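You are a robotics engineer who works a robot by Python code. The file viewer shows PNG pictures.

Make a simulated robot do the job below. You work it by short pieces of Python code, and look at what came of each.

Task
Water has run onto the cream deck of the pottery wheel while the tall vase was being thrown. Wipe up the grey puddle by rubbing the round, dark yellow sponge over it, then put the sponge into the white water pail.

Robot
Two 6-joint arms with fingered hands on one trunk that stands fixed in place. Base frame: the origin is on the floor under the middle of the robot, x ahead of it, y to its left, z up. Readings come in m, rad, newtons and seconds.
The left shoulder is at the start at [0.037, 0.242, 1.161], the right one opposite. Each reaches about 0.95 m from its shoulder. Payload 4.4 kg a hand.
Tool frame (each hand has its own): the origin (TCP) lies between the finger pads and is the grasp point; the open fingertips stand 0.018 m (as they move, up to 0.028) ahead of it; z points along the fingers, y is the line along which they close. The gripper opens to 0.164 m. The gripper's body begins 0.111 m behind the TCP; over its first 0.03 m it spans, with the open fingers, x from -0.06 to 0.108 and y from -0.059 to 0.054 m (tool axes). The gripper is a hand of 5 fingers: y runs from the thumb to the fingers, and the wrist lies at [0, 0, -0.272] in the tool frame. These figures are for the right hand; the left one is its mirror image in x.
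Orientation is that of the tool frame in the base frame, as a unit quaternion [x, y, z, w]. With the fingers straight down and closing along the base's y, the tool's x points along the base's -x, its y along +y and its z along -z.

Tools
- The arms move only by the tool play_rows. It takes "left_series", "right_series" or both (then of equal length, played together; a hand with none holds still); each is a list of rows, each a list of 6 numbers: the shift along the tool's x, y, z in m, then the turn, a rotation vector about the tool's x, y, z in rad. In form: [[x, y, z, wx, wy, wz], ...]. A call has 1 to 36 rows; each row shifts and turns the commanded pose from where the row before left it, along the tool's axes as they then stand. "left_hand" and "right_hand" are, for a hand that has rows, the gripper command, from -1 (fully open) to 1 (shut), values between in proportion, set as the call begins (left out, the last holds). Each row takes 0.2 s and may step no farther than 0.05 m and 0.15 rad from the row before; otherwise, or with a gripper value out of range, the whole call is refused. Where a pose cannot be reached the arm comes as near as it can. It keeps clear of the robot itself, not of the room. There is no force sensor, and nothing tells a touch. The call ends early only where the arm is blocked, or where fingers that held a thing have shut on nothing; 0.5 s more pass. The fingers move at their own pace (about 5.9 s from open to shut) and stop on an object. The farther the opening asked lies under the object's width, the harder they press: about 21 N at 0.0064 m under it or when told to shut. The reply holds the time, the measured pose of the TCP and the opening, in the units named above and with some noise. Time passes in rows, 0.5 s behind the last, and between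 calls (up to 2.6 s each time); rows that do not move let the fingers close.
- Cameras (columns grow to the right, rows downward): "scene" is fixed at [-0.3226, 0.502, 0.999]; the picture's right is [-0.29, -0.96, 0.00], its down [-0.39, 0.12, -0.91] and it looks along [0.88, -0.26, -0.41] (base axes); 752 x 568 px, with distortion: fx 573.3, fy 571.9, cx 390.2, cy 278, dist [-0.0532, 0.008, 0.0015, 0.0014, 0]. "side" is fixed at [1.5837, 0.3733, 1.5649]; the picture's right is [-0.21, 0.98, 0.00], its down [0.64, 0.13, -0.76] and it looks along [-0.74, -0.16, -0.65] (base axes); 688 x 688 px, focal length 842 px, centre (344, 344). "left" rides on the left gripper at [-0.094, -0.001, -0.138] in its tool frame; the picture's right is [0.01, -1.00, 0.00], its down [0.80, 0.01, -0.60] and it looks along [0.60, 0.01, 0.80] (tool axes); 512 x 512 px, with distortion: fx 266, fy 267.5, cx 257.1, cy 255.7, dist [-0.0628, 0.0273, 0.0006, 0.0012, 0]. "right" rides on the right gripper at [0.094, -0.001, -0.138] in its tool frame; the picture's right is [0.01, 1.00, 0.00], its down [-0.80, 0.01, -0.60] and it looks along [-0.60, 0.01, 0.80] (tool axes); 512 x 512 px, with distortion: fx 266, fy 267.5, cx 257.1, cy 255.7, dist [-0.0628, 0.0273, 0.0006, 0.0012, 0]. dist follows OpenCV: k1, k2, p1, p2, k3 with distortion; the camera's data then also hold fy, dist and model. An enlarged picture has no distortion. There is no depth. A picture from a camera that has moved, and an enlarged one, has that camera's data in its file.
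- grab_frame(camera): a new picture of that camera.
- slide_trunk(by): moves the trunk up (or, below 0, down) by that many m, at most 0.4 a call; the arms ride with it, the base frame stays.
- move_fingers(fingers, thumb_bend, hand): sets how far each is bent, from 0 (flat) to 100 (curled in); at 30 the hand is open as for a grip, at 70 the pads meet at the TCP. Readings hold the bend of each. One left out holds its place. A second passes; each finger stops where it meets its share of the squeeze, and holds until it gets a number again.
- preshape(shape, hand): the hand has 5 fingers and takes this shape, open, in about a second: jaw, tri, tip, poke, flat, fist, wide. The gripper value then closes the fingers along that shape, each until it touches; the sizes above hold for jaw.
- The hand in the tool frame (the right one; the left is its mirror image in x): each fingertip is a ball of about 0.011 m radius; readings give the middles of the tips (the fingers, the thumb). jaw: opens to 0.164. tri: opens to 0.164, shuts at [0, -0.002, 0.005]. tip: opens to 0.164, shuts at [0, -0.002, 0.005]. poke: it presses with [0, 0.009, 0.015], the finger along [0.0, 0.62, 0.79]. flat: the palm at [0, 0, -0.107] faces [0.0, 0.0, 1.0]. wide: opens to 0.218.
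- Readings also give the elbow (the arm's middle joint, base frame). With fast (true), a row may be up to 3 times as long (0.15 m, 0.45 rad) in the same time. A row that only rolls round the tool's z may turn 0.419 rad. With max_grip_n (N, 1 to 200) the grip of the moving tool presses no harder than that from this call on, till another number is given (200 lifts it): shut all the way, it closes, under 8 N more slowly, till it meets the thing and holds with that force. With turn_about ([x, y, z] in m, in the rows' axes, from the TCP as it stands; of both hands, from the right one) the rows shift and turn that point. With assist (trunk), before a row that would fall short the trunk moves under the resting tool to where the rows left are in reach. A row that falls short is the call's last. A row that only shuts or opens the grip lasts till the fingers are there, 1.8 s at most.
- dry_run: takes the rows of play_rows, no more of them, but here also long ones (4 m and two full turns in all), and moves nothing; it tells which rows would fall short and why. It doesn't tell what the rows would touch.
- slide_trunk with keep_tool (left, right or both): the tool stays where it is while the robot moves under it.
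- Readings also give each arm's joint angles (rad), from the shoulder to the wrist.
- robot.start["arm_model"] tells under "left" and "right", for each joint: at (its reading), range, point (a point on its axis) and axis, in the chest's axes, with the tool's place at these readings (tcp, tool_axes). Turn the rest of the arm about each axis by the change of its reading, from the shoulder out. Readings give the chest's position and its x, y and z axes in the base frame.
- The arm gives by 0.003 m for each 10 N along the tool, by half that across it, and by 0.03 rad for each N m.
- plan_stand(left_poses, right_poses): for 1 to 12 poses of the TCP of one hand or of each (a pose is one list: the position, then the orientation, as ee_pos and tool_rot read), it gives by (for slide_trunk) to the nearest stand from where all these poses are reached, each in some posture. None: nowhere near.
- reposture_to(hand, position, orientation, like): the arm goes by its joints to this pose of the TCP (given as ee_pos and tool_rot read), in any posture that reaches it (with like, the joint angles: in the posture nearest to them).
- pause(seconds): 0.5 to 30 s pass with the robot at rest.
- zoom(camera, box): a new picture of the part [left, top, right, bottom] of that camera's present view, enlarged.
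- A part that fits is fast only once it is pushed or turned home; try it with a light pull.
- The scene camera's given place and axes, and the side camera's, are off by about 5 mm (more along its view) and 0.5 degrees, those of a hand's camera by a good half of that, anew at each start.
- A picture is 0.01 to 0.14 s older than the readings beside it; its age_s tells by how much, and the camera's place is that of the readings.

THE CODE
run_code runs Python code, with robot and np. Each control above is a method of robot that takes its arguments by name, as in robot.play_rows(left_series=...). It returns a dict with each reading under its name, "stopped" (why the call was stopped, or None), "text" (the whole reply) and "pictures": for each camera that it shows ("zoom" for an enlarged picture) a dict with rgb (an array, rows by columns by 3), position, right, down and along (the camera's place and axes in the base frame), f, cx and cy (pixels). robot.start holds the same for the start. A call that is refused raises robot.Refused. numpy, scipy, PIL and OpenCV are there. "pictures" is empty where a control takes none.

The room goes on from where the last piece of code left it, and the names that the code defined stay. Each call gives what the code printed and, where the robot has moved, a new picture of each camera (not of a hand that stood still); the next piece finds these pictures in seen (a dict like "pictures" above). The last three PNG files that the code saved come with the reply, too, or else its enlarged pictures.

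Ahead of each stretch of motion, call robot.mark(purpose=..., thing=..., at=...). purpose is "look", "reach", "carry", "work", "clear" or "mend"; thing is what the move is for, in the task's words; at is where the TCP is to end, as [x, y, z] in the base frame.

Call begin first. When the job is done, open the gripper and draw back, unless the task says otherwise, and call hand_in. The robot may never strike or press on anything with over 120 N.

Request:
begin()

```text
The code runs in /workdir/runs/start0.
t: 0.0
left_ee_pos: [0.427, 0.5589, 0.8514]
left_tool_rot: [0.001, 1.0, -0.001, -0.002]
left_opening: 0.1638
left_shape: jaw
left_bend: [30.0, 30.0]
left_fingertips: [[-0.0436, 0.092, 0.0059], [-0.0136, 0.0928, 0.006], [0.014, 0.0925, 0.0058], [0.0432, 0.093, 0.0063], [-0.0003, -0.097, 0.0024]]
left_joint angles: [0.188, 1.337, 0.0, 1.695, 1.354, -1.726, 1.747]
left_elbow: [0.1006, 0.5851, 1.0862]
right_ee_pos: [0.6617, -0.2408, 0.8184]
right_tool_rot: [0.001, 1.0, 0.0, -0.002]
right_opening: 0.1639
right_shape: jaw
right_bend: [30.0, 30.0]
right_fingertips: [[0.0434, 0.0934, 0.0066], [0.0136, 0.0933, 0.0067], [-0.0149, 0.0935, 0.007], [-0.0435, 0.0928, 0.0069], [0.0, -0.0959, 0.0041]]
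right_joint angles: [0.963, 0.284, 0.0, 1.126, 0.321, -2.007, -1.401]
right_elbow: [0.3506, -0.2848, 0.985]
trunk travel left (down, up): [-0.413, 0.329]
chest position: [0.02, 0.0023, 1.16]
chest axes: [[0.9984, -0.0001, -0.0559], [0.0, 1.0, -0.0026], [0.0559, 0.0026, 0.9984]]
at 0 s; pictures: scene, right, left, side
```

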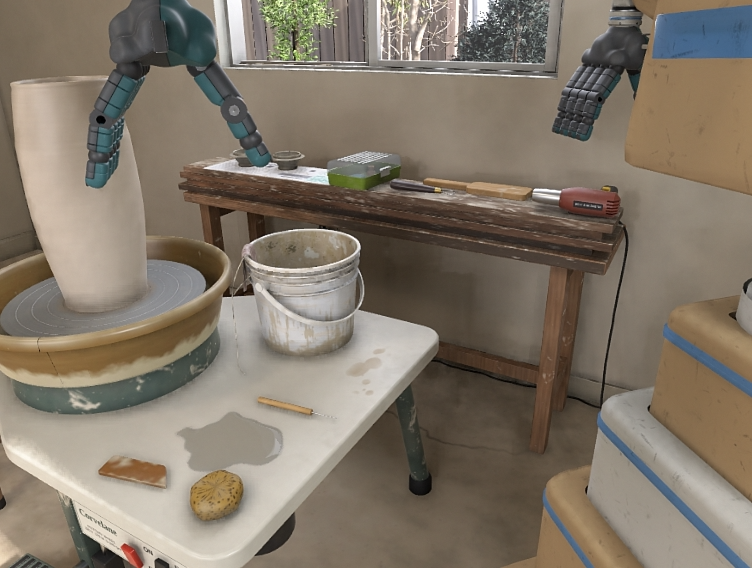

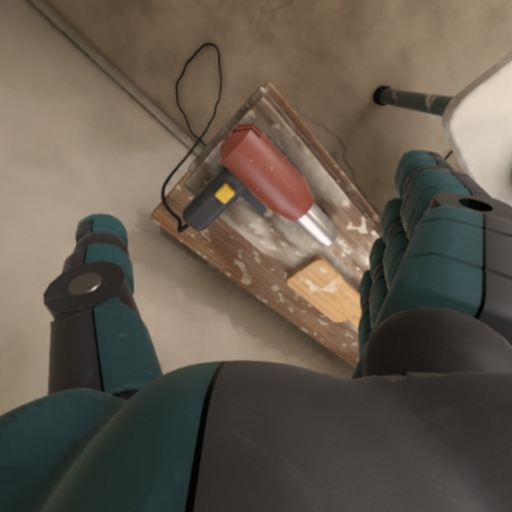

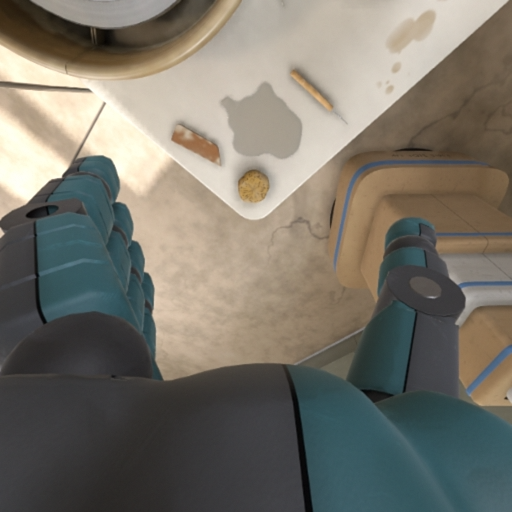

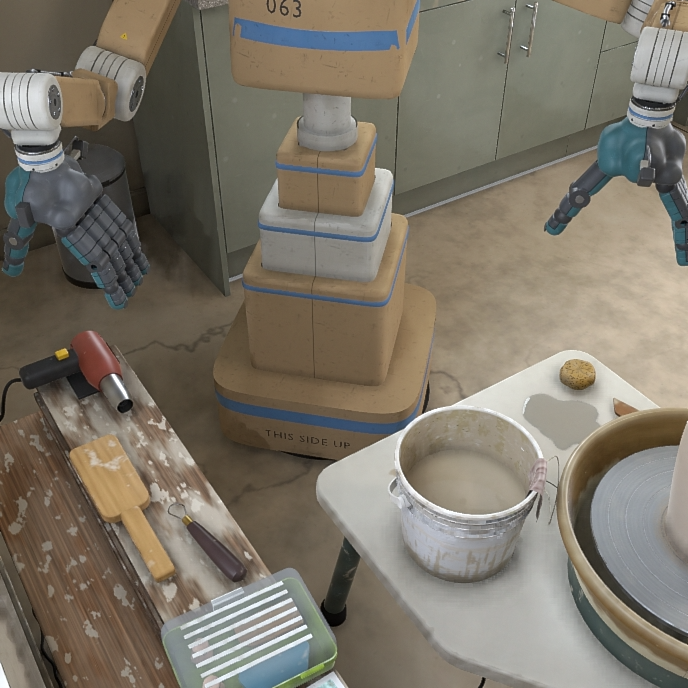

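```python
import numpy as np, cv2
from PIL import Image
S=robot.start
print(S.keys())
for k,v in S['pictures'].items():
    print(k,{a:(b if a!='rgb' else b.shape) for a,b in v.items()})
print(S['arm_model'])
z1=robot.zoom(camera='scene',box=[80,360,360,560])
z2=robot.zoom(camera='side',box=[490,320,670,500])
z3=robot.zoom(camera='left',box=[160,50,360,250])
for z in (z1,z2,z3):
    print({a:(b if a!='rgb' else b.shape) for a,b in z['pictures']['zoom'].items()})
```

```text
dict_keys(['stopped', 'text', 't', 'left_ee_pos', 'left_tool_rot', 'left_opening', 'left_shape', 'left_bend', 'left_fingertips', 'left_joint angles', 'left_elbow', 'right_ee_pos', 'right_tool_rot', 'right_opening', 'right_shape', 'right_bend', 'right_fingertips', 'right_joint angles', 'right_elbow', 'trunk travel left (down, up)', 'chest position', 'chest axes', 'pictures', 'arm_model'])
scene {'position': array([-0.3226,  0.502 ,  0.999 ]), 'right': array([-0.2852, -0.9585,  0.    ]), 'down': array([-0.391 ,  0.1163, -0.913 ]), 'along': array([ 0.8751, -0.2604, -0.4079]), 'f': 573.3, 'cx': 390.2, 'cy': 278.0, 'fy': 571.9, 'dist': array([-0.0532,  0.008 ,  0.0015,  0.0014,  0.    ]), 'model': 'radial', 'age_s': 0.016, 'rgb': (568, 752, 3)}
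right {'position': array([ 0.5686, -0.2414,  0.9575]), 'right': array([-0.0143,  0.9999, -0.0029]), 'down': array([0.8018, 0.0132, 0.5973]), 'along': array([ 0.5973,  0.0061, -0.802 ]), 'f': 266.0, 'cx': 257.1, 'cy': 255.7, 'fy': 267.5, 'dist': array([-0.0628,  0.0273,  0.0006,  0.0012,  0.    ]), 'model': 'radial', 'age_s': 0.044, 'rgb': (512, 512, 3)}
left {'position': array([0.5214, 0.5589, 0.9893]), 'right': array([-0.015 , -0.9999,  0.003 ]), 'down': array([-0.7992,  0.0138,  0.6009]), 'along': array([-0.6008,  0.0066, -0.7993]), 'f': 266.0, 'cx': 257.1, 'cy': 255.7, 'fy': 267.5, 'dist': array([-0.0628,  0.0273,  0.0006,  0.0012,  0.    ]), 'model': 'radial', 'age_s': 0.047, 'rgb': (512, 512, 3)}
side {'position': array([1.5837, 0.3733, 1.5649]), 'right': array([-0.2072,  0.9783,  0.    ]), 'down': array([ 0.6351,  0.1345, -0.7606]), 'along': array([-0.7441, -0.1576, -0.6492]), 'f': 841.6, 'cx': 344.0, 'cy': 344.0, 'age_s': 0.049, 'rgb': (688, 688, 3)}
{'left': {'at': [0.18884, 1.33622, 0.0, 1.69437, 1.3549, -1.72596, 1.74777], 'range': [[-1.15192, 2.96706], [-0.40143, 2.56563], [0.0, 0.0], [0.03491, 2.51327], [-2.86234, 2.86234], [-2.00713, 2.00713], [-3.00197, 3.00197]], 'point': [[0.0122, 0.1674, 0.0013], [0.0162, 0.2392, 0.0019], [0.0265, 0.3422, -0.0215], [0.0808, 0.5807, -0.0704], [0.1879, 0.5919, -0.0543], [0.4013, 0.553, -0.0074], [0.4046, 0.5532, -0.0623]], 'axis': [[0.0021, -0.9546, -0.298], [0.981, -0.0558, 0.1857], [0.0, 0.0, 0.0], [0.1679, -0.2344, -0.9575], [-0.9616, 0.175, -0.2115], [-0.1761, -0.9843, -0.0137], [-0.0594, -0.0033, 0.9982]], 'slides': [False, False, False, False, False, False, False], 'tcp': [0.4175, 0.5539, -0.2789], 'tool_axes': [[-0.9982, 0.0006, -0.0594], [0.0004, 1.0, 0.0033], [0.0594, 0.0033, -0.9982]]}, 'right': {'at': [0.96395,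 0.28362, 0.0, 1.12521, 0.32114, -2.00748, -1.40132], 'range': [[-1.15192, 2.96706], [-0.40143, 2.56563], [0.0, 0.0], [0.03491, 2.51327], [-2.86234, 2.86234], [-2.00713, 2.00713], [-3.00197, 3.00197]], 'point': [[0.0123, -0.1735, 0.0004], [0.0297, -0.2428, 0.0091], [0.1172, -0.2588, -0.0487], [0.3388, -0.2888, -0.1591], [0.4447, -0.2804, -0.1349], [0.6368, -0.2466, -0.029], [0.6402, -0.2465, -0.0839]], 'axis': [[-0.0018, -0.9561, 0.293], [-0.565, -0.2408, -0.7892], [0.0, 0.0, 0.0], [0.0117, -0.9587, 0.2841], [0.8655, 0.152, 0.4774], [0.1692, -0.9856, 0.0071], [0.0613, 0.0033, -0.9981]], 'slides': [False, False, False, False, False, False, False], 'tcp': [0.6535, -0.2457, -0.3004], 'tool_axes': [[-0.9981, -0.0007, -0.0613], [-0.0009, 1.0, 0.0033], [0.0613, 0.0033, -0.9981]]}}
{'position': array([-0.3226,  0.502 ,  0.999 ]), 'right': array([-0.2852, -0.9585,  0.    ]), 'down': array([-0.391 ,  0.1163, -0.913 ]), 'along': array([ 0.8751, -0.2604, -0.4079]), 'f': 1490.6, 'cx': 830.5, 'cy': -200.7, 'age_s': 0.016, 'rgb': (567, 752, 3)}
{'position': array([1.5837, 0.3733, 1.5649]), 'right': array([-0.2072,  0.9783,  0.    ]), 'down': array([ 0.6351,  0.1345, -0.7606]), 'along': array([-0.7441, -0.1576, -0.6492]), 'f': 3216.8, 'cx': -558.0, 'cy': 91.7, 'age_s': 0.049, 'rgb': (688, 688, 3)}
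{'position': array([0.5214, 0.5589, 0.9893]), 'right': array([-0.015 , -0.9999,  0.003 ]), 'down': array([-0.7992,  0.0138,  0.6009]), 'along': array([-0.6008,  0.0066, -0.7993]), 'f': 658.3, 'cx': 249.3, 'cy': 525.1, 'age_s': 0.047, 'rgb': (512, 512, 3)}
at 0 s; pictures: 002_zoom.png, 003_zoom.png, 004_zoom.png
```

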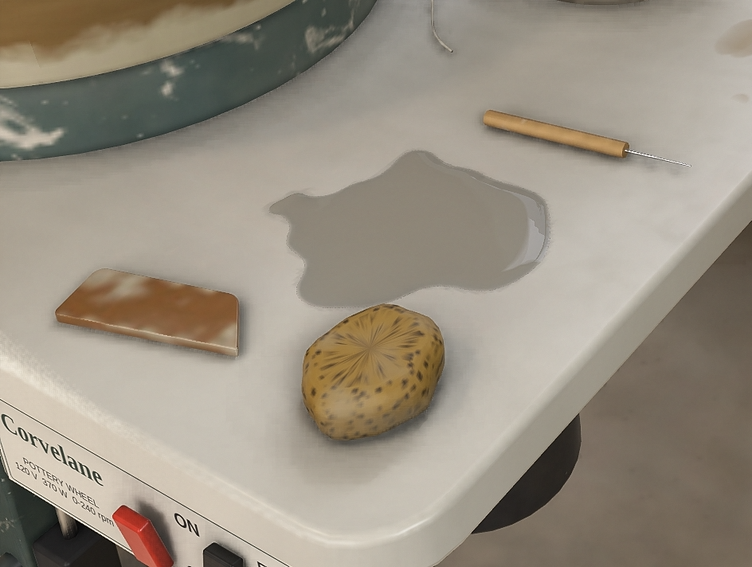

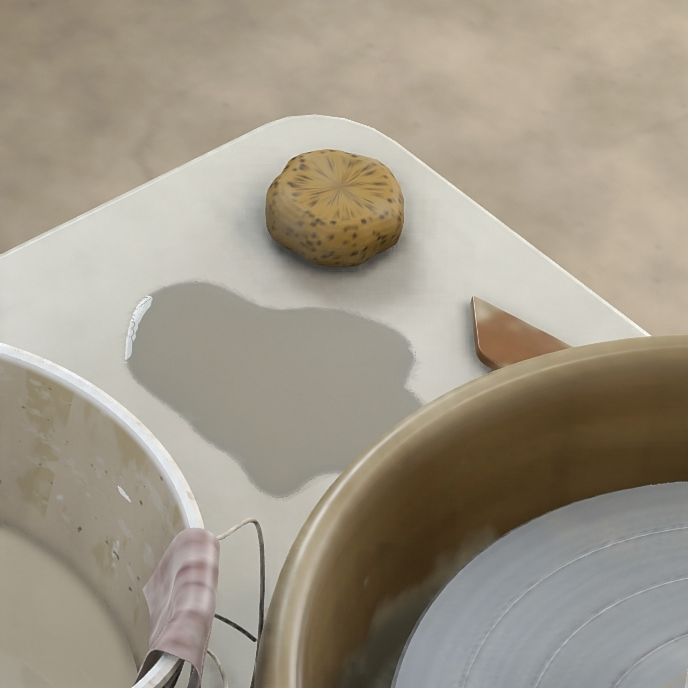

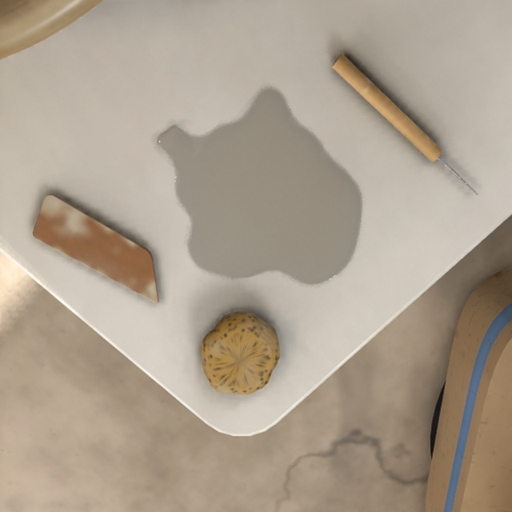

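```python
Z1,Z2,Z3=[z['pictures']['zoom'] for z in (z1,z2,z3)]
P0=S['pictures']
def ray(c,uv):
    u,v=uv
    fy=c.get('fy',c['f'])
    if 'dist' in c and c['dist'] is not None:
        K=np.array([[c['f'],0,c['cx']],[0,fy,c['cy']],[0,0,1]])
        x,y=cv2.undistortPoints(np.array([[[u,v]]],float),K,np.array(c['dist']))[0,0]
    else:
        x,y=(u-c['cx'])/c['f'],(v-c['cy'])/fy
    d=c['along']+x*c['right']+y*c['down']
    return np.array(c['position']),d/np.linalg.norm(d)
def tri(*obs):
    A=np.zeros((3,3));b=np.zeros(3);rs=[]
    for c,uv in obs:
        o,d=ray(c,uv);M=np.eye(3)-np.outer(d,d);A+=M;b+=M@o;rs.append((o,M))
    p=np.linalg.solve(A,b)
    return p,[round(float(np.linalg.norm(M@(p-o))),4) for o,M in rs]
def onz(c,uv,z):
    o,d=ray(c,uv);return o+d*(z-o[2])/d[2]
def proj(c,p):
    q=np.atleast_2d(p)-c['position']
    x=q@c['right']/(q@c['along']);y=q@c['down']/(q@c['along'])
    if 'dist' in c:
        k1,k2,p1,p2,k3=c['dist'];r2=x*x+y*y;s=1+k1*r2+k2*r2*r2
        x,y=x*s+2*p1*x*y+p2*(r2+2*x*x),y*s+p1*(r2+2*y*y)+2*p2*x*y
    return np.stack([c['f']*x+c['cx'],c.get('fy',c['f'])*y+c['cy']],-1)
np.set_printoptions(precision=4,suppress=True)
print('sponge top',tri((Z1,(370,348)),(Z2,(338,187)),(Z3,(238,360))))
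print('rib tip',tri((Z1,(237,352)),(Z2,(473,297)),(Z3,(157,301))))
print('puddle bump',tri((Z1,(418,151)),(Z2,(277,497)),(Z3,(269,87))))
print('needle tip',tri((Z1,(690,165)),(Z3,(477,193))))
print('needle butt',tri((Z1,(486,118)),(Z3,(338,61))))
print('puddle ear',tri((Z1,(270,208)),(Z3,(159,139))))
z4=robot.zoom(camera='scene',box=[210,210,390,370])
z5=robot.zoom(camera='side',box=[370,390,580,600])
z6=robot.zoom(camera='scene',box=[175,455,260,535])
Z4,Z5,Z6=[z['pictures']['zoom'] for z in (z4,z5,z6)]
```

```text
sponge top (array([0.2884, 0.5671, 0.4475]), [0.0071, 0.0057, 0.0056])
rib tip (array([0.3326, 0.6366, 0.424 ]), [0.0081, 0.0072, 0.0053])
puddle bump (array([0.4846, 0.5409, 0.419 ]), [0.0093, 0.0072, 0.0045])
needle tip (array([0.4163, 0.3757, 0.4185]), [0.0036, 0.0036])
needle butt (array([0.5032, 0.4915, 0.4177]), [0.003, 0.003])
puddle ear (array([0.4567, 0.6231, 0.4132]), [0.0036, 0.0036])
at 0 s; pictures: 005_zoom.png, 006_zoom.png, 007_zoom.png
```

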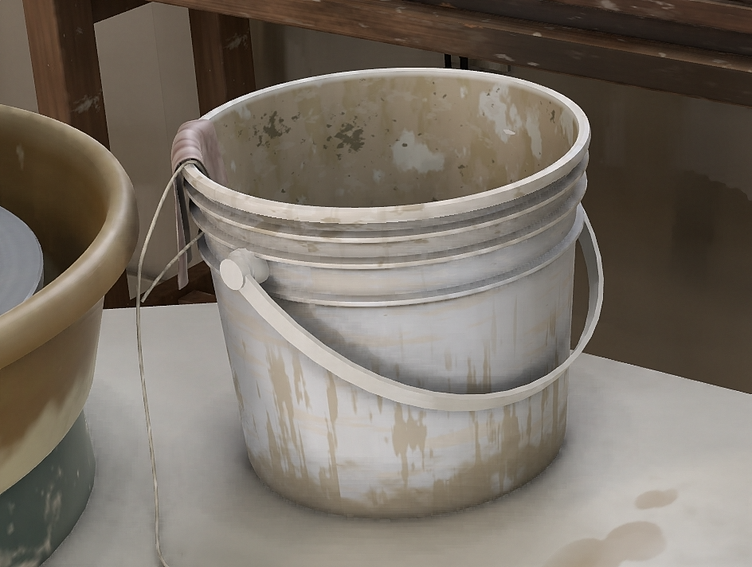

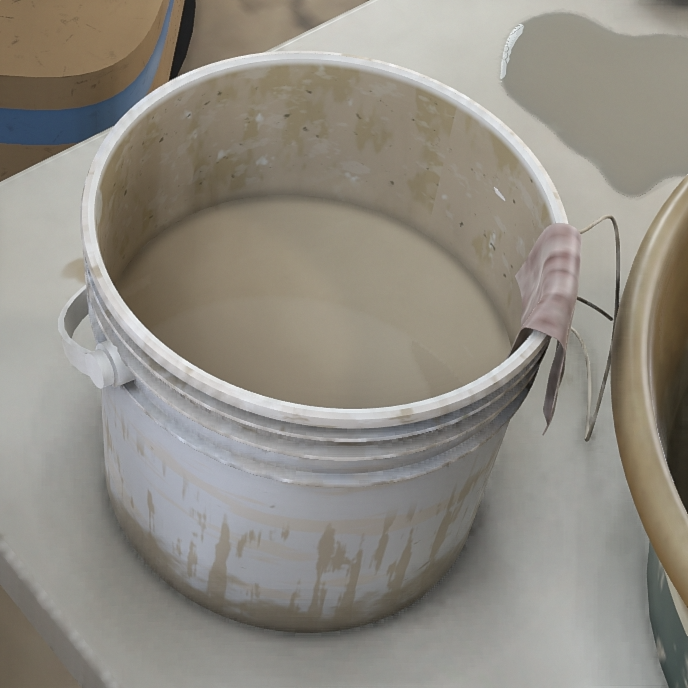

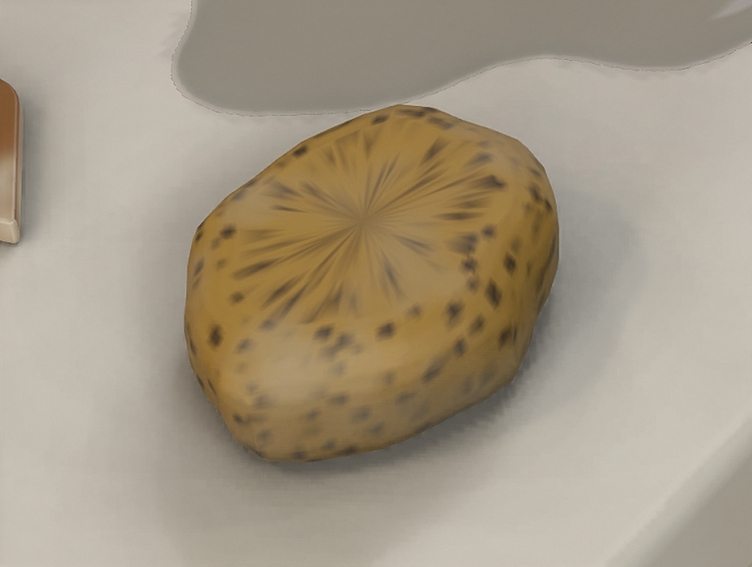

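```python
def topview(c,z,x0=0.15,x1=1.05,y0=0.15,y1=1.05,res=0.001):
    xs=np.arange(x1,x0,-res);ys=np.arange(y1,y0,-res)
    X,Y=np.meshgrid(xs,ys,indexing='ij')
    uv=proj(c,np.stack([X.ravel(),Y.ravel(),np.full(X.size,z)],-1)).reshape(*X.shape,2).astype(np.float32)
    im=cv2.remap(np.ascontiguousarray(c['rgb']),uv[...,0],uv[...,1],cv2.INTER_LINEAR)
    st=0.1 if res>=0.001 else 0.05
    for x in np.arange(np.ceil(x0/st)*st,x1,st):
        r=int(round((x1-x)/res));cv2.line(im,(0,r),(im.shape[1],r),(0,255,255),1);cv2.putText(im,'%.2f'%x,(2,r-2),0,0.4,(255,0,0),1)
    for y in np.arange(np.ceil(y0/st)*st,y1,st):
        r=int(round((y1-y)/res));cv2.line(im,(r,0),(r,im.shape[0]),(0,255,255),1);cv2.putText(im,'%.2f'%y,(r+2,12),0,0.4,(255,0,0),1)
    return im
Image.fromarray(np.hstack([topview(P0[k],0.415) for k in ('scene','left')])).save('top.png')
za=robot.zoom(camera='scene',box=[60,20,300,200])['pictures']['zoom']
zb=robot.zoom(camera='side',box=[528,120,688,280])['pictures']['zoom']
Image.fromarray(za['rgb']).save('za.png');Image.fromarray(zb['rgb']).save('zb.png')
```

```text
at 0 s; pictures: top.png, za.png, zb.png
```

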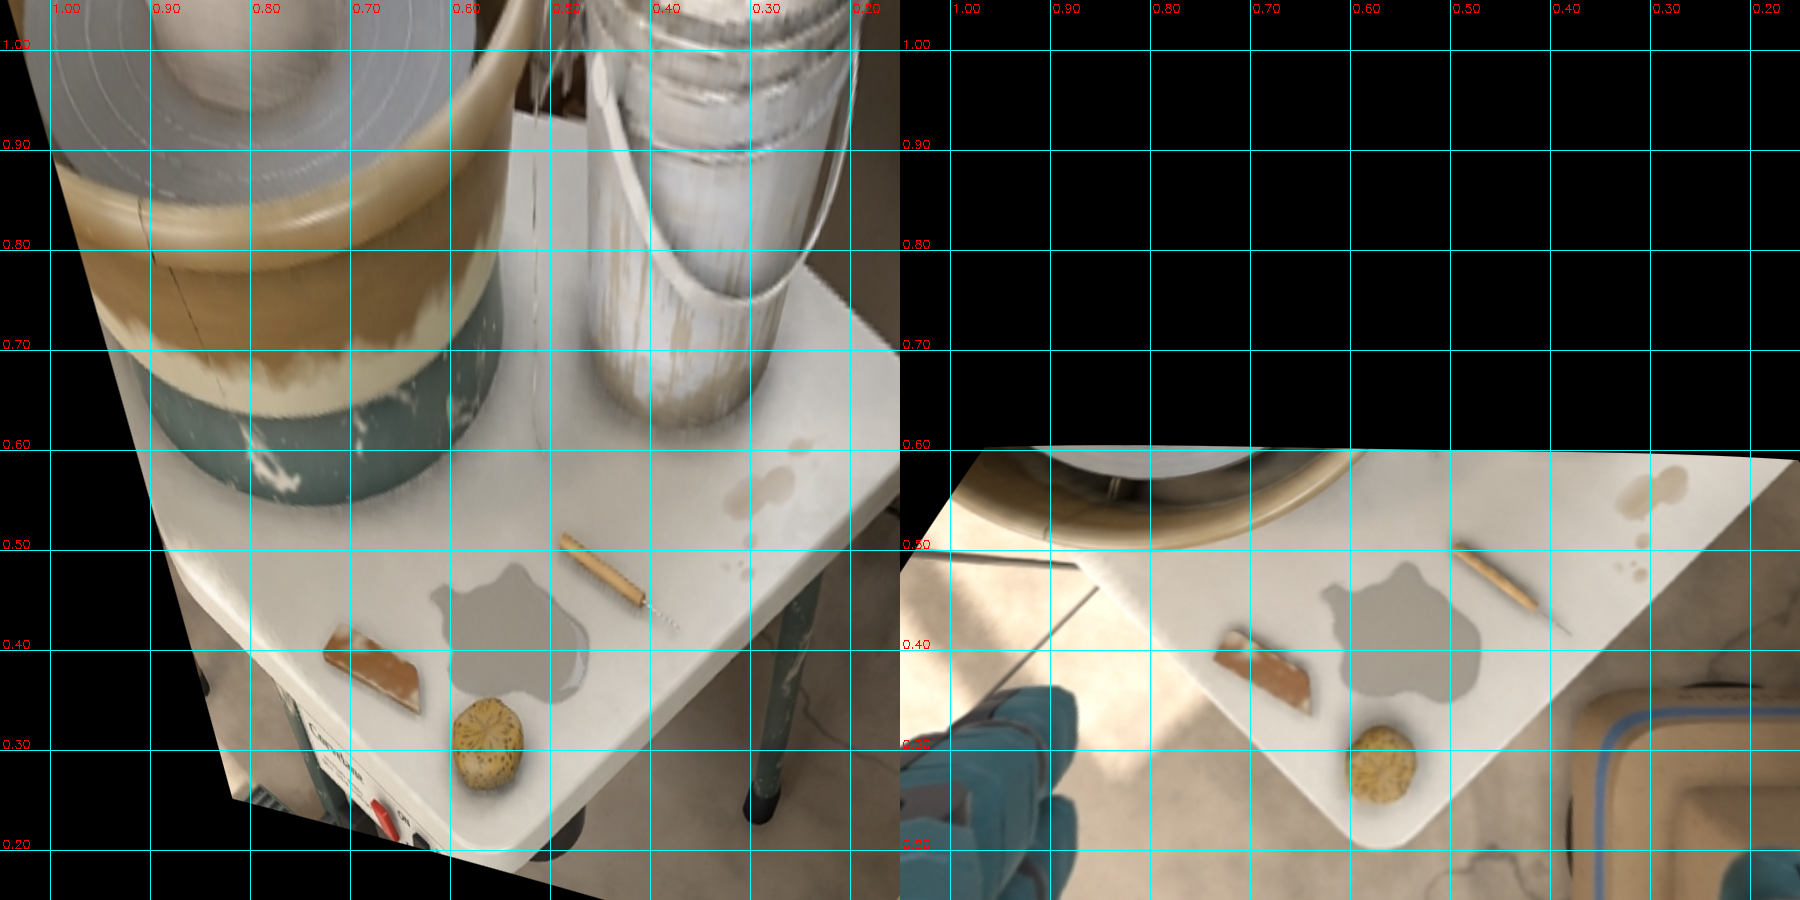

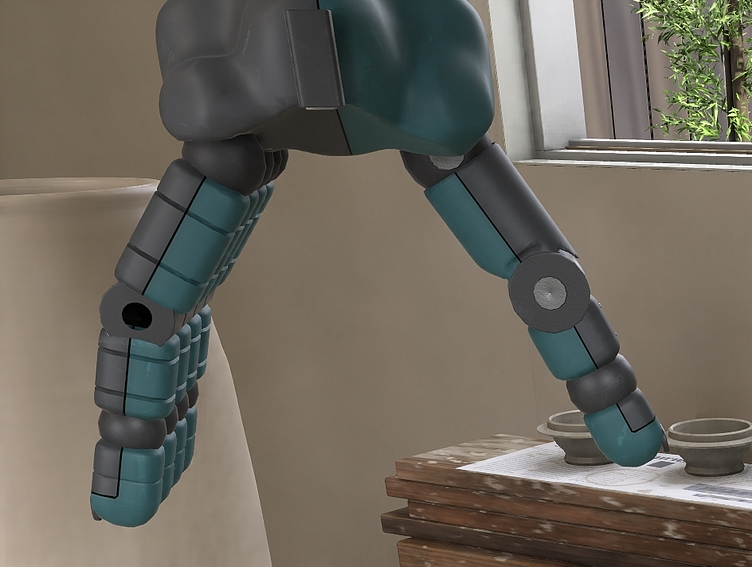

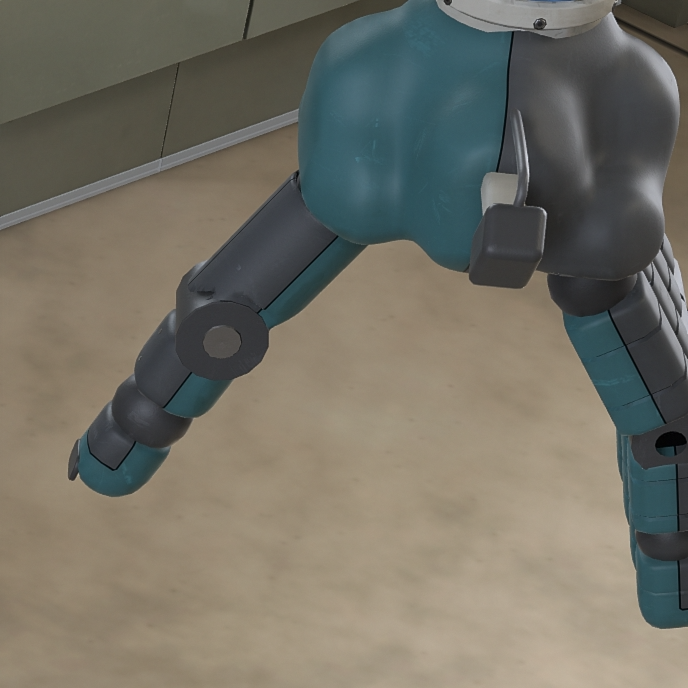

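```python
from scipy.spatial.transform import Rotation as Rot
from scipy.optimize import least_squares
def tips(r,h='left'):
    return np.array(r[h+'_ee_pos'])+Rot.from_quat(r[h+'_tool_rot']).apply(np.array(r[h+'_fingertips']))
print(tips(S)); print(proj(za,tips(S))); print(proj(zb,tips(S)))
def fitcirc(obs,x0):
    def f(x):
        return [np.linalg.norm(onz(c,uv,x[2])[:2]-x[:2])-x[3] for c,uv in obs]
    r=least_squares(f,x0);return r.x,np.abs(r.fun).max()
pail=[(Z4,u) for u in [(590,135),(560,95),(500,74),(420,68),(330,73),(250,93),(185,172),(230,203),(330,222),(420,218),(500,201),(565,172)]]+[(Z5,u) for u in [(82,215),(105,140),(180,80),(310,51),(430,75),(520,138),(565,215),(520,372),(450,412),(350,425),(230,398),(130,325)]]
print('pail',fitcirc(pail,[0.7,0.36,0.6,0.1]))
pan=[(P0['side'],u) for u in [(557,500),(565,465),(590,433),(630,413),(680,408),(563,540),(590,585),(640,630)]]+[(P0['left'],u) for u in [(240,3),(215,38),(170,66),(110,80),(50,72),(5,48)]]+[(P0['scene'],u) for u in [(231,266),(215,246),(170,236)]]
print('pan',fitcirc(pan,[0.75,0.75,0.55,0.24]))
print('heat gun yellow',tri((P0['side'],(61,354)),(P0['right'],(225,194)),(P0['scene'],(607,187))))
print('heat gun nozzle',tri((P0['side'],(125,405)),(P0['right'],(330,240)),(P0['scene'],(533,194))))
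def quat(yaw):
    return (Rot.from_euler('z',yaw,degrees=True)*Rot.from_quat([0,1,0,0])).as_quat()
for yaw in (0,-30,-45,-60,-90):
    q=list(quat(yaw))
    poses=[[0.288,0.567,0.445]+q,[0.36,0.5,0.445]+q,[0.48,0.54,0.445]+q,[0.46,0.62,0.445]+q,[0.70,0.36,0.68]+q,[0.70,0.36,0.57]+q]
    print(yaw,robot.plan_stand(left_poses=poses)['text'])
```

```text
[[0.4708 0.6508 0.8451]
 [0.4408 0.6517 0.8452]
 [0.4132 0.6514 0.8455]
 [0.384  0.652  0.8451]
 [0.4271 0.4619 0.8492]]
[[139.9954 437.2377]
 [125.3991 452.6373]
 [113.709  466.9575]
 [ 98.3978 485.3228]
 [608.8626 421.5925]]
[[660.4399 610.3046]
 [655.2187 562.6112]
 [647.7715 519.1509]
 [641.9747 476.5522]
 [109.3715 471.1982]]
pail (array([0.7052, 0.3773, 0.6048, 0.1137]), np.float64(0.009370070249470897))
pan (array([0.7324, 0.744 , 0.5799, 0.2307]), np.float64(0.0067597204866117755))
heat gun yellow (array([ 0.6878, -0.2785,  0.6814]), [0.0008, 0.0032, 0.0036])
heat gun nozzle (array([ 0.7579, -0.1438,  0.6601]), [0.0014, 0.004, 0.004])
0 by: None
-30 by: None
-45 by: None
-60 by: None
-90 by: None
at 0 s; pictures: scene, side
```

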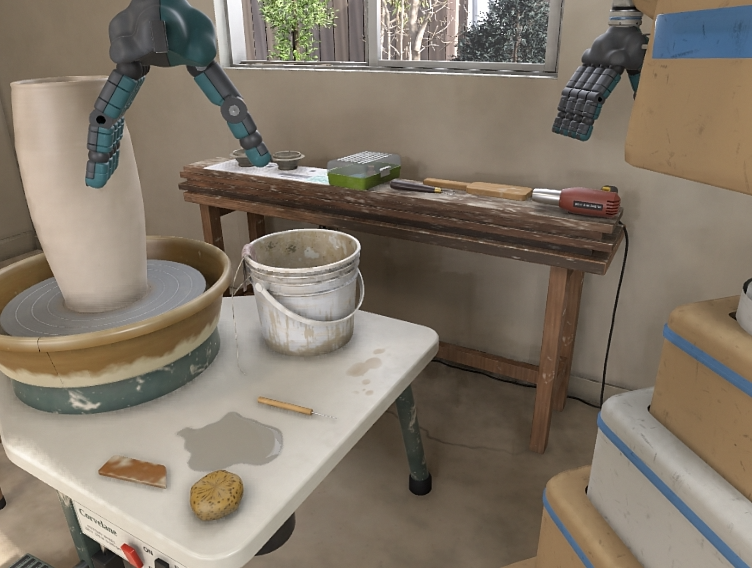

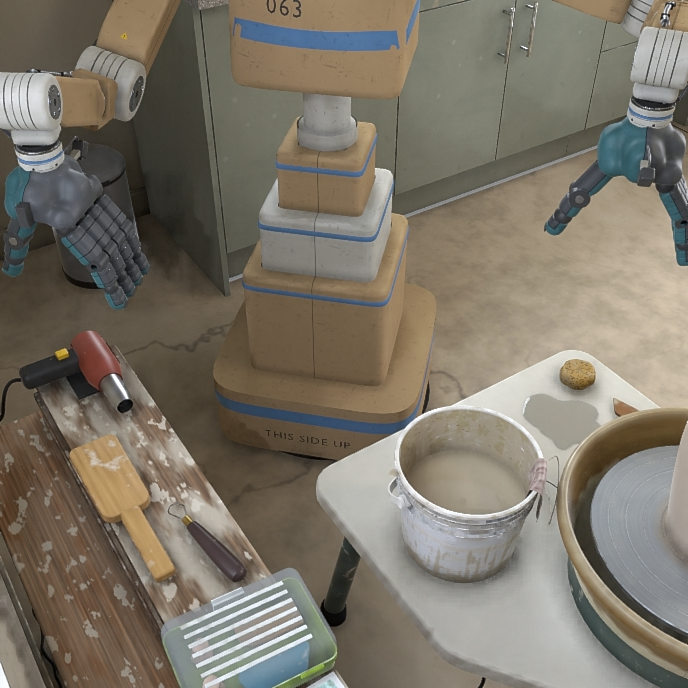

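```python
def Rq(yaw,tilt=0,az=0):
    # fingers lean outward by tilt towards azimuth az
    a=np.radians(az);ax=np.array([np.sin(a),-np.cos(a),0])
    return Rot.from_rotvec(ax*np.radians(tilt))*Rot.from_euler('z',yaw,degrees=True)*Rot.from_quat([0,1,0,0])
print(Rq(0,20,0).apply([0,0,1]))
pts={'sponge':[0.288,0.567,0.445],'p1':[0.36,0.5,0.445],'p2':[0.48,0.54,0.445],'p3':[0.46,0.62,0.445],'above':[0.70,0.37,0.68],'in':[0.70,0.37,0.57]}
for yaw in (0,-45):
  for n,p in pts.items():
    out=[]
    for tilt in (0,15,30):
        r=robot.plan_stand(left_poses=[p+list(Rq(yaw,tilt,20).as_quat())]);out.append(r['by'])
    print(yaw,n,out)
```

```text
[ 0.342   0.     -0.9397]
0 sponge [-0.1, -0.1, -0.1]
0 p1 [-0.1, -0.1, -0.1]
0 p2 [-0.3, -0.2, -0.1]
0 p3 [-0.3, -0.2, -0.2]
0 above [None, -0.2, -0.1]
0 in [-0.2, -0.3, -0.2]
-45 sponge [-0.1, -0.1, -0.1]
-45 p1 [-0.1, -0.1, -0.1]
-45 p2 [-0.3, -0.2, -0.1]
-45 p3 [-0.3, -0.2, -0.2]
-45 above [None, -0.2, -0.1]
-45 in [-0.2, -0.3, -0.2]
at 0 s; pictures: scene, side
```

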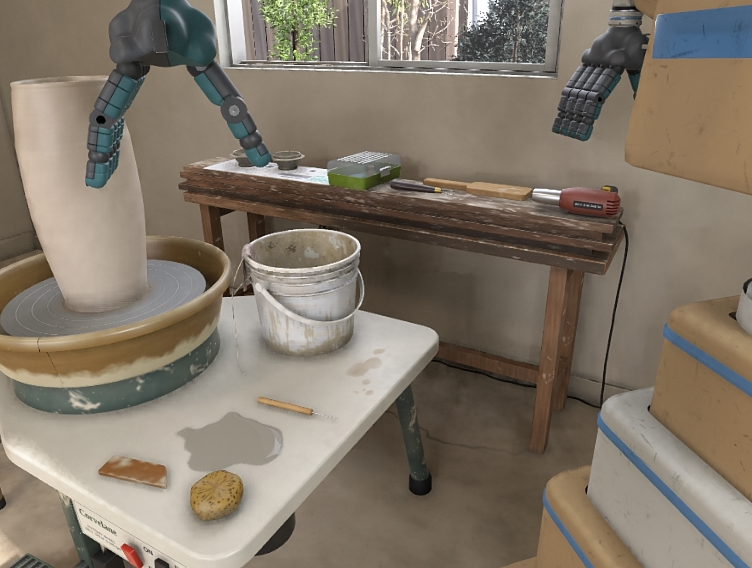

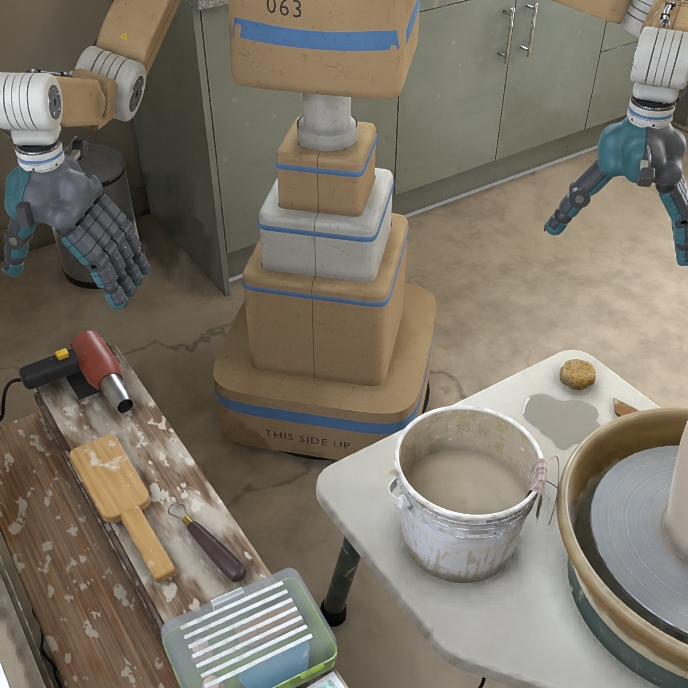

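```python
AM=S['arm_model']
def fk(h,q,cp,cax,allp=False):
    m=AM[h];R=np.eye(3);t=np.zeros(3);P=[]
    for i in range(7):
        a=np.array(m['axis'][i]);p=np.array(m['point'][i]);P.append(R@p+t)
        if np.linalg.norm(a)<.5: continue
        Ri=Rot.from_rotvec(a/np.linalg.norm(a)*(q[i]-m['at'][i])).as_matrix()
        t=t+R@(p-Ri@p);R=R@Ri
    C=np.array(cax).T
    pos=np.array(cp)+C@(R@np.array(m['tcp'])+t);Rt=C@R@np.array(m['tool_axes']).T
    if allp: return pos,Rt,np.array(cp)+np.array(P)@C.T
    return pos,Rt
CP=np.array(S['chest position']);CA=S['chest axes']
print(fk('left',S['left_joint angles'],CP,CA,True))
idx=[0,1,3,4,5,6]
def ik(h,p,R,q0,cp,cax=CA):
    rg=np.array(AM[h]['range'])[idx]
    def f(x):
        q=np.zeros(7);q[idx]=x;pp,RR=fk(h,q,cp,cax)
        return np.r_[pp-p,0.3*(Rot.from_matrix(RR)*R.inv()).as_rotvec()]
    r=least_squares(f,np.clip(np.array(q0)[idx],rg[:,0]+1e-4,rg[:,1]-1e-4),bounds=(rg[:,0],rg[:,1]))
    q=np.zeros(7);q[idx]=r.x;return q,np.linalg.norm(r.fun)
for dz in (-0.22,-0.25,-0.28):
    print('dz',dz);q=S['left_joint angles']
    for n,p in pts.items():
        tilt=25 if n in('above','in') else 0
        q,e=ik('left',np.array(p),Rq(-45,tilt,10),q,CP+[0,0,dz]);print(n,q,round(e,4))
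    print('right keep',ik('right',np.array(S['right_ee_pos']),Rq(0),S['right_joint angles'],CP+[0,0,dz]))
Image.fromarray(np.hstack([topview(P0['right'],0.63,0.0,1.2,-0.9,0.3,0.002),topview(P0['right'],0.0,0.0,1.2,-0.9,0.3,0.002),topview(P0['side'],0.63,0.0,1.2,-0.9,0.3,0.002)])).save('top.png')
for u in [(430,358),(520,385),(600,405)]: print(onz(P0['scene'],u,0))
```

```text
(array([0.4209, 0.5559, 0.8568]), array([[-0.9999,  0.0015,  0.003 ],
       [ 0.0014,  1.    ,  0.0024],
       [-0.003 ,  0.0024, -0.9999]]), array([[0.0323, 0.1697, 1.1602],
       [0.0363, 0.2415, 1.1604],
       [0.0452, 0.3445, 1.1362],
       [0.0965, 0.5829, 1.0839],
       [0.2044, 0.5941, 1.0939],
       [0.4201, 0.5552, 1.1287],
       [0.4203, 0.5554, 1.0737]]))
dz -0.22
sponge [-0.3352  1.214   0.      1.786   1.1671 -1.28    0.8931] 0.0
p1 [-0.0629  0.935   0.      1.7889  0.9288 -1.5916  0.9419] 0.0
p2 [ 0.3252  0.8025  0.      1.3066  0.7807 -1.6466  0.6919] 0.0
p3 [ 0.3244  0.9149  0.      1.1214  0.8822 -1.5501  0.5285] 0.0
above [ 0.8148  0.5567  0.      1.4495  0.4454 -1.782   0.9185] 0.0
in [ 0.6797  0.4677  0.      1.3667  0.3572 -1.5676  0.8736] 0.0
right keep (array([ 1.6586,  0.3801,  0.    ,  0.3011,  0.3208, -2.0071, -1.5271]), np.float64(0.04590420725378653))
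dz -0.25
sponge [-0.3821  1.3469  0.      1.8372  1.2712 -1.2233  0.9429] 0.0
p1 [-0.0655  1.0181  0.      1.8425  1.0105 -1.6029  0.9967] 0.0
p2 [ 0.3289  0.8479  0.      1.3657  0.8282 -1.6987  0.7284] 0.0
p3 [ 0.3181  0.9631  0.      1.1861  0.928  -1.5996  0.5655] 0.0
above [ 0.8614  0.5793  0.      1.4539  0.4684 -1.8328  0.9271] 0.0
in [ 0.7106  0.4923  0.      1.3999  0.3806 -1.6306  0.8872] 0.0
right keep (array([ 1.7441,  0.3933,  0.    ,  0.214 ,  0.3094, -2.0071, -1.5434]), np.float64(0.04177105763661419))
dz -0.28
sponge [-0.4534  1.518   0.      1.8793  1.4014 -1.1187  0.9831] 0.0
p1 [-0.067   1.1099  0.      1.8887  1.0998 -1.601   1.0496] 0.0
p2 [ 0.3378  0.8946  0.      1.4157  0.8786 -1.7464  0.7634] 0.0
p3 [ 0.3177  1.0124  0.      1.2398  0.9759 -1.6444  0.5991] 0.0
above [ 0.9117  0.6005  0.      1.4506  0.4893 -1.8805  0.9332] 0.0
in [ 0.7461  0.5168  0.      1.4251  0.4049 -1.6901  0.9   ] 0.0
right keep (array([ 1.872 ,  0.406 ,  0.    ,  0.0349,  0.2855, -1.948 , -1.5749]), np.float64(0.03459849343019172))
[ 1.1704 -0.0774 -0.    ]
[ 0.9486 -0.2849 -0.    ]
[ 0.7916 -0.4573 -0.    ]
at 0 s; pictures: top.png
```

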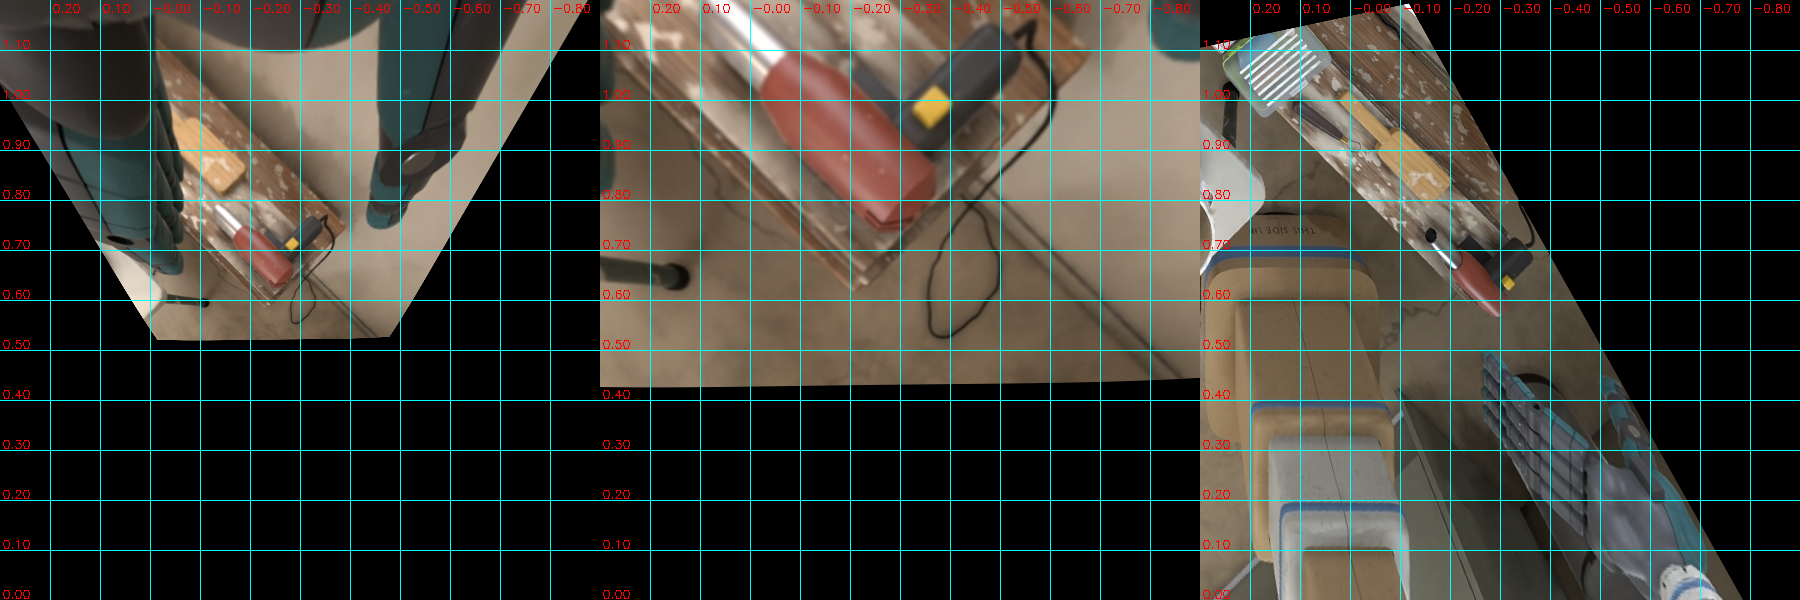

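```python
def pose(r,h='left'): return np.array(r[h+'_ee_pos']),Rot.from_quat(r[h+'_tool_rot'])
def to_rows(start,poses):
    p,R=start;rows=[]
    for p2,R2 in poses:
        rows.append([float(v) for v in np.r_[R.inv().apply(p2-p),(R.inv()*R2).as_rotvec()]]);p,R=p2,R2
    return rows
def line(a,b,n,ease=True):
    out=[];rv=(a[1].inv()*b[1]).as_rotvec()
    for i in range(1,n+1):
        s=i/n
        if ease: s=0.5*s+0.5*(3*s*s-2*s**3)
        out.append((a[0]+(np.array(b[0])-a[0])*s,a[1]*Rot.from_rotvec(rv*s)))
    return out
for p,t in [([0.44,-0.28,0.80],0),([0.44,-0.32,0.78],0),([0.45,-0.30,0.80],15),([0.45,-0.30,0.78],20),([0.43,-0.36,0.78],10)]:
    print(p,t,ik('right',np.array(p),Rq(0,t,0),S['right_joint angles'],CP))
Lg=(np.array([0.288,0.567,0.80]),Rq(-45,4,45))
Rg=(np.array([0.45,-0.30,0.78]),Rq(0,20,0))
ls=to_rows(pose(S),line(pose(S),Lg,8));rs=to_rows(pose(S,'right'),line(pose(S,'right'),Rg,8))
print(robot.dry_run(left_series=ls,right_series=rs)['text'])
q,e=ik('right',*Rg,S['right_joint angles'],CP);print(fk('right',q,CP,CA,True)[2])
q,e=ik('left',*Lg,S['left_joint angles'],CP);print(q,e,fk('left',q,CP,CA,True)[2])
```

```text
[0.44, -0.28, 0.8] 0 (array([ 0.2648,  0.6415,  0.    ,  2.0898,  0.8814, -2.0071, -1.0791]), np.float64(0.06156292532152435))
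[0.44, -0.32, 0.78] 0 (array([ 0.2574,  0.6531,  0.    ,  2.0231,  0.8287, -2.0071, -1.1517]), np.float64(0.03953410537261145))
[0.45, -0.3, 0.8] 15 (array([ 0.2281,  0.5273,  0.    ,  2.2162,  0.5958, -2.0071, -1.1594]), np.float64(0.011503488922401614))
[0.45, -0.3, 0.78] 20 (array([ 0.158 ,  0.4299,  0.    ,  2.2515,  0.4336, -1.9482, -1.2466]), np.float64(6.870453635298905e-12))
[0.43, -0.36, 0.78] 10 (array([ 0.1819,  0.7201,  0.    ,  2.1353,  0.7763, -1.9415, -1.1325]), np.float64(4.745787126341082e-10))
left hand would fall short: row 5, 6, 7, 8 (row 5: the arm can't take that pose from this posture; short by 0.013 m and 0.07 rad; the last pose is in reach with the trunk moved by 0.05 m; with assist the robot looks for a place from which the rows are in reach)
right hand would fall short: row 1, 2, 3, 4, 5, 6, 7, 8 (row 1: joint 5 at its end (1 is at the shoulder); short by 0.009 m and 0.017 rad; another posture of the arm reaches the last pose; with assist the robot looks for a place from which the rows are in reach)
left fingertips at the last pose, as now bent (base frame): [[0.383, 0.601, 0.803], [0.362, 0.621, 0.803], [0.342, 0.641, 0.803], [0.322, 0.662, 0.803], [0.218, 0.497, 0.792]]
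right fingertips at the last pose, as now bent (base frame): [[0.41, -0.209, 0.761], [0.438, -0.209, 0.771], [0.464, -0.209, 0.78], [0.491, -0.209, 0.79], [0.45, -0.398, 0.778]]
[[ 0.0323 -0.1712  1.1602]
 [ 0.0357 -0.2431  1.1603]
 [ 0.0475 -0.2869  1.0644]
 [ 0.1058 -0.3876  0.8439]
 [ 0.2011 -0.3658  0.8918]
 [ 0.357  -0.3     1.0355]
 [ 0.3758 -0.3001  0.9838]]
[-0.5972  1.9294  0.      1.9342  1.6487 -0.8764  1.0738] 0.0322163132286319 [[0.0323 0.1697 1.1602]
 [0.0205 0.2405 1.1643]
 [0.0258 0.3402 1.2003]
 [0.0628 0.5779 1.2664]
 [0.1492 0.5881 1.201 ]
 [0.3111 0.5484 1.0544]
 [0.3105 0.5517 0.9995]]
at 0 s; pictures: scene, side
```

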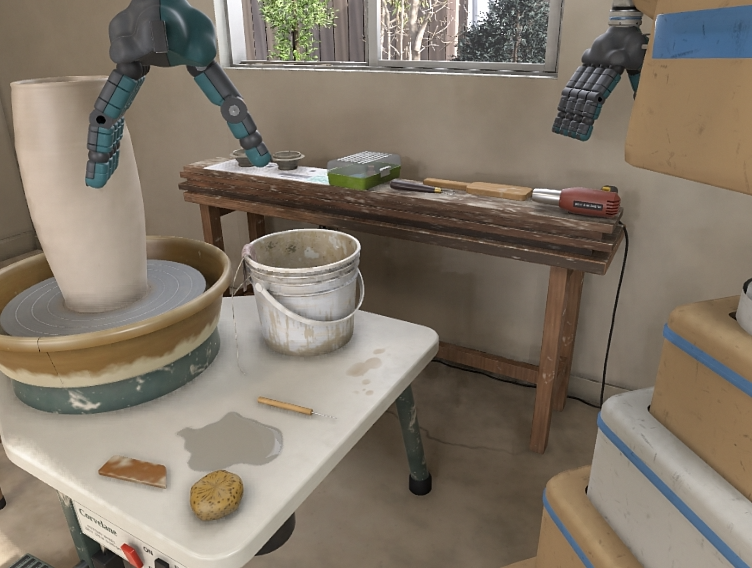

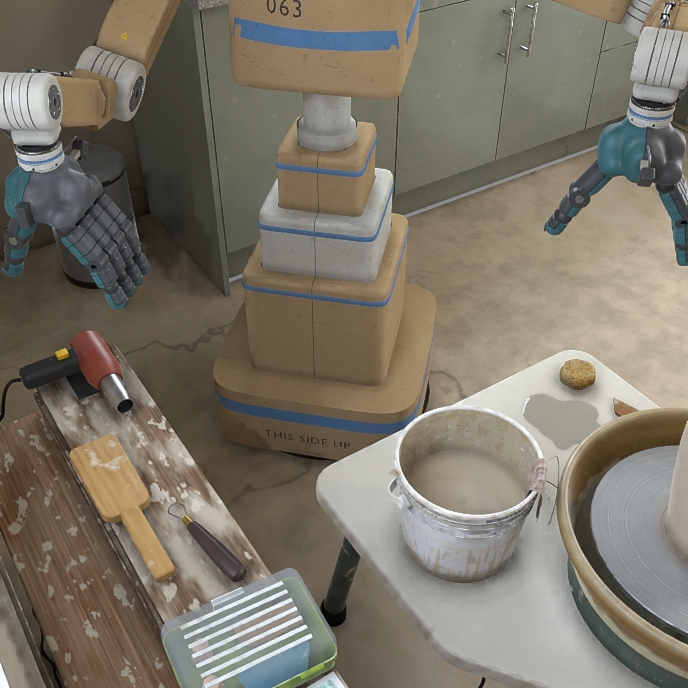

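```python
for p in [[0.288,0.567,0.66],[0.288,0.567,0.70],[0.288,0.567,0.74],[0.30,0.567,0.74],[0.31,0.567,0.76],[0.32,0.567,0.76]]:
    print(p,*ik('left',np.array(p),Rq(-45,4,45),S['left_joint angles'],CP))
for dz in (-0.16,-0.18,-0.2,-0.22):
    print(dz,*ik('left',np.array([0.46,0.62,0.445]),Rq(-60,4,30),S['left_joint angles'],CP+[0,0,dz]),*ik('left',np.array([0.70,0.375,0.56]),Rq(-60,15,10),S['left_joint angles'],CP+[0,0,dz]))
Lg=(np.array([0.305,0.567,0.745]),Rq(-45,4,45))
q0=np.array(S['right_joint angles']);q1,e=ik('right',np.array([0.45,-0.30,0.76]),Rq(0,22,0),q0,CP);print(q1,e)
p0,R0=fk('right',q0,CP,CA);off=pose(S,'right')[0]-p0
RP=[]
for i in range(1,9):
    s=i/8;s=0.5*s+0.5*(3*s*s-2*s**3);q=q0+(q1-q0)*s;q[5]=q0[5]+(q1[5]-q0[5])*s**0.6
    p,R=fk('right',q,CP,CA);RP.append((p+off,Rot.from_matrix(R)));print(p+off)
ls=to_rows(pose(S),line(pose(S),Lg,8));rs=to_rows(pose(S,'right'),RP)
print(np.round(rs,3))
print(robot.dry_run(left_series=ls,right_series=rs)['text'])
```

```text
[0.288, 0.567, 0.66] [-0.3786  1.2074  0.      1.8386  1.0816 -1.2204  0.9507] 5.919225838575047e-13
[0.288, 0.567, 0.7] [-0.4506  1.4055  0.      1.907   1.2214 -1.1256  1.0316] 6.863893498835266e-09
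[0.288, 0.567, 0.74] [-0.6229  1.749   0.      1.956   1.4433 -0.8577  1.1071] 7.18204838776679e-12
[0.3, 0.567, 0.74] [-0.5072  1.6249  0.      1.9362  1.3861 -1.0073  1.0795] 1.6884567227207366e-08
[0.31, 0.567, 0.76] [-0.5354  1.7445  0.      1.9356  1.4856 -0.9387  1.0838] 1.4771648605047117e-08
[0.32, 0.567, 0.76] [-0.4336  1.6336  0.      1.9178  1.4257 -1.0704  1.0665] 3.0052249798772323e-09
-0.16 [ 0.2833  0.8343  0.      1.0631  0.8067 -1.3783  0.2369] 9.42657299272426e-11 [ 0.7771  0.4314  0.      1.0225  0.3588 -1.5059  0.5234] 3.796274118287659e-15
-0.18 [ 0.2703  0.866   0.      1.1219  0.833  -1.4171  0.2663] 1.5233074100755723e-11 [ 0.7863  0.445   0.      1.0622  0.3696 -1.5544  0.5333] 1.1737771582037272e-08
-0.2 [ 0.2605  0.8988  0.      1.1743  0.8613 -1.4528  0.2941] 2.5688547206596095e-12 [ 0.7984  0.4589  0.      1.0967  0.381  -1.6005  0.5428] 4.4478425993324485e-09
-0.22 [ 0.2535  0.9326  0.      1.2212  0.8916 -1.4857  0.3204] 4.811128668199204e-13 [ 0.8132  0.4729  0.      1.1262  0.3929 -1.6446  0.5516] 2.840692268508332e-09
[ 0.0965  0.3877  0.      2.2439  0.3696 -1.8598 -1.2992] 8.957997317788647e-14
[ 0.6584 -0.249   0.805 ]
[ 0.6441 -0.2608  0.7883]
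[ 0.6206 -0.2735  0.772 ]
[ 0.5891 -0.2847  0.759 ]
[ 0.5524 -0.2926  0.7514]
[ 0.5147 -0.2965  0.7492]
[ 0.4809 -0.2972  0.7511]
[ 0.4561 -0.2962  0.7545]
[[ 0.003 -0.008  0.013 -0.006 -0.064  0.005]
 [ 0.015 -0.012  0.016 -0.002 -0.053  0.009]
 [ 0.025 -0.013  0.013  0.    -0.056  0.007]
 [ 0.033 -0.012  0.007  0.002 -0.056  0.003]
 [ 0.037 -0.009 -0.001  0.002 -0.052 -0.003]
 [ 0.037 -0.005 -0.008  0.001 -0.045 -0.007]
 [ 0.031 -0.001 -0.013 -0.001 -0.036 -0.009]
 [ 0.022  0.001 -0.012 -0.002 -0.024 -0.008]]
every row is in reach
left fingertips at the last pose, as now bent (base frame): [[0.4, 0.601, 0.748], [0.379, 0.621, 0.748], [0.36, 0.641, 0.748], [0.339, 0.662, 0.748], [0.236, 0.497, 0.737]]
right fingertips at the last pose, as now bent (base frame): [[0.417, -0.205, 0.734], [0.444, -0.205, 0.745], [0.47, -0.205, 0.755], [0.497, -0.205, 0.766], [0.457, -0.394, 0.753]]
at 0 s; pictures: scene, side
```

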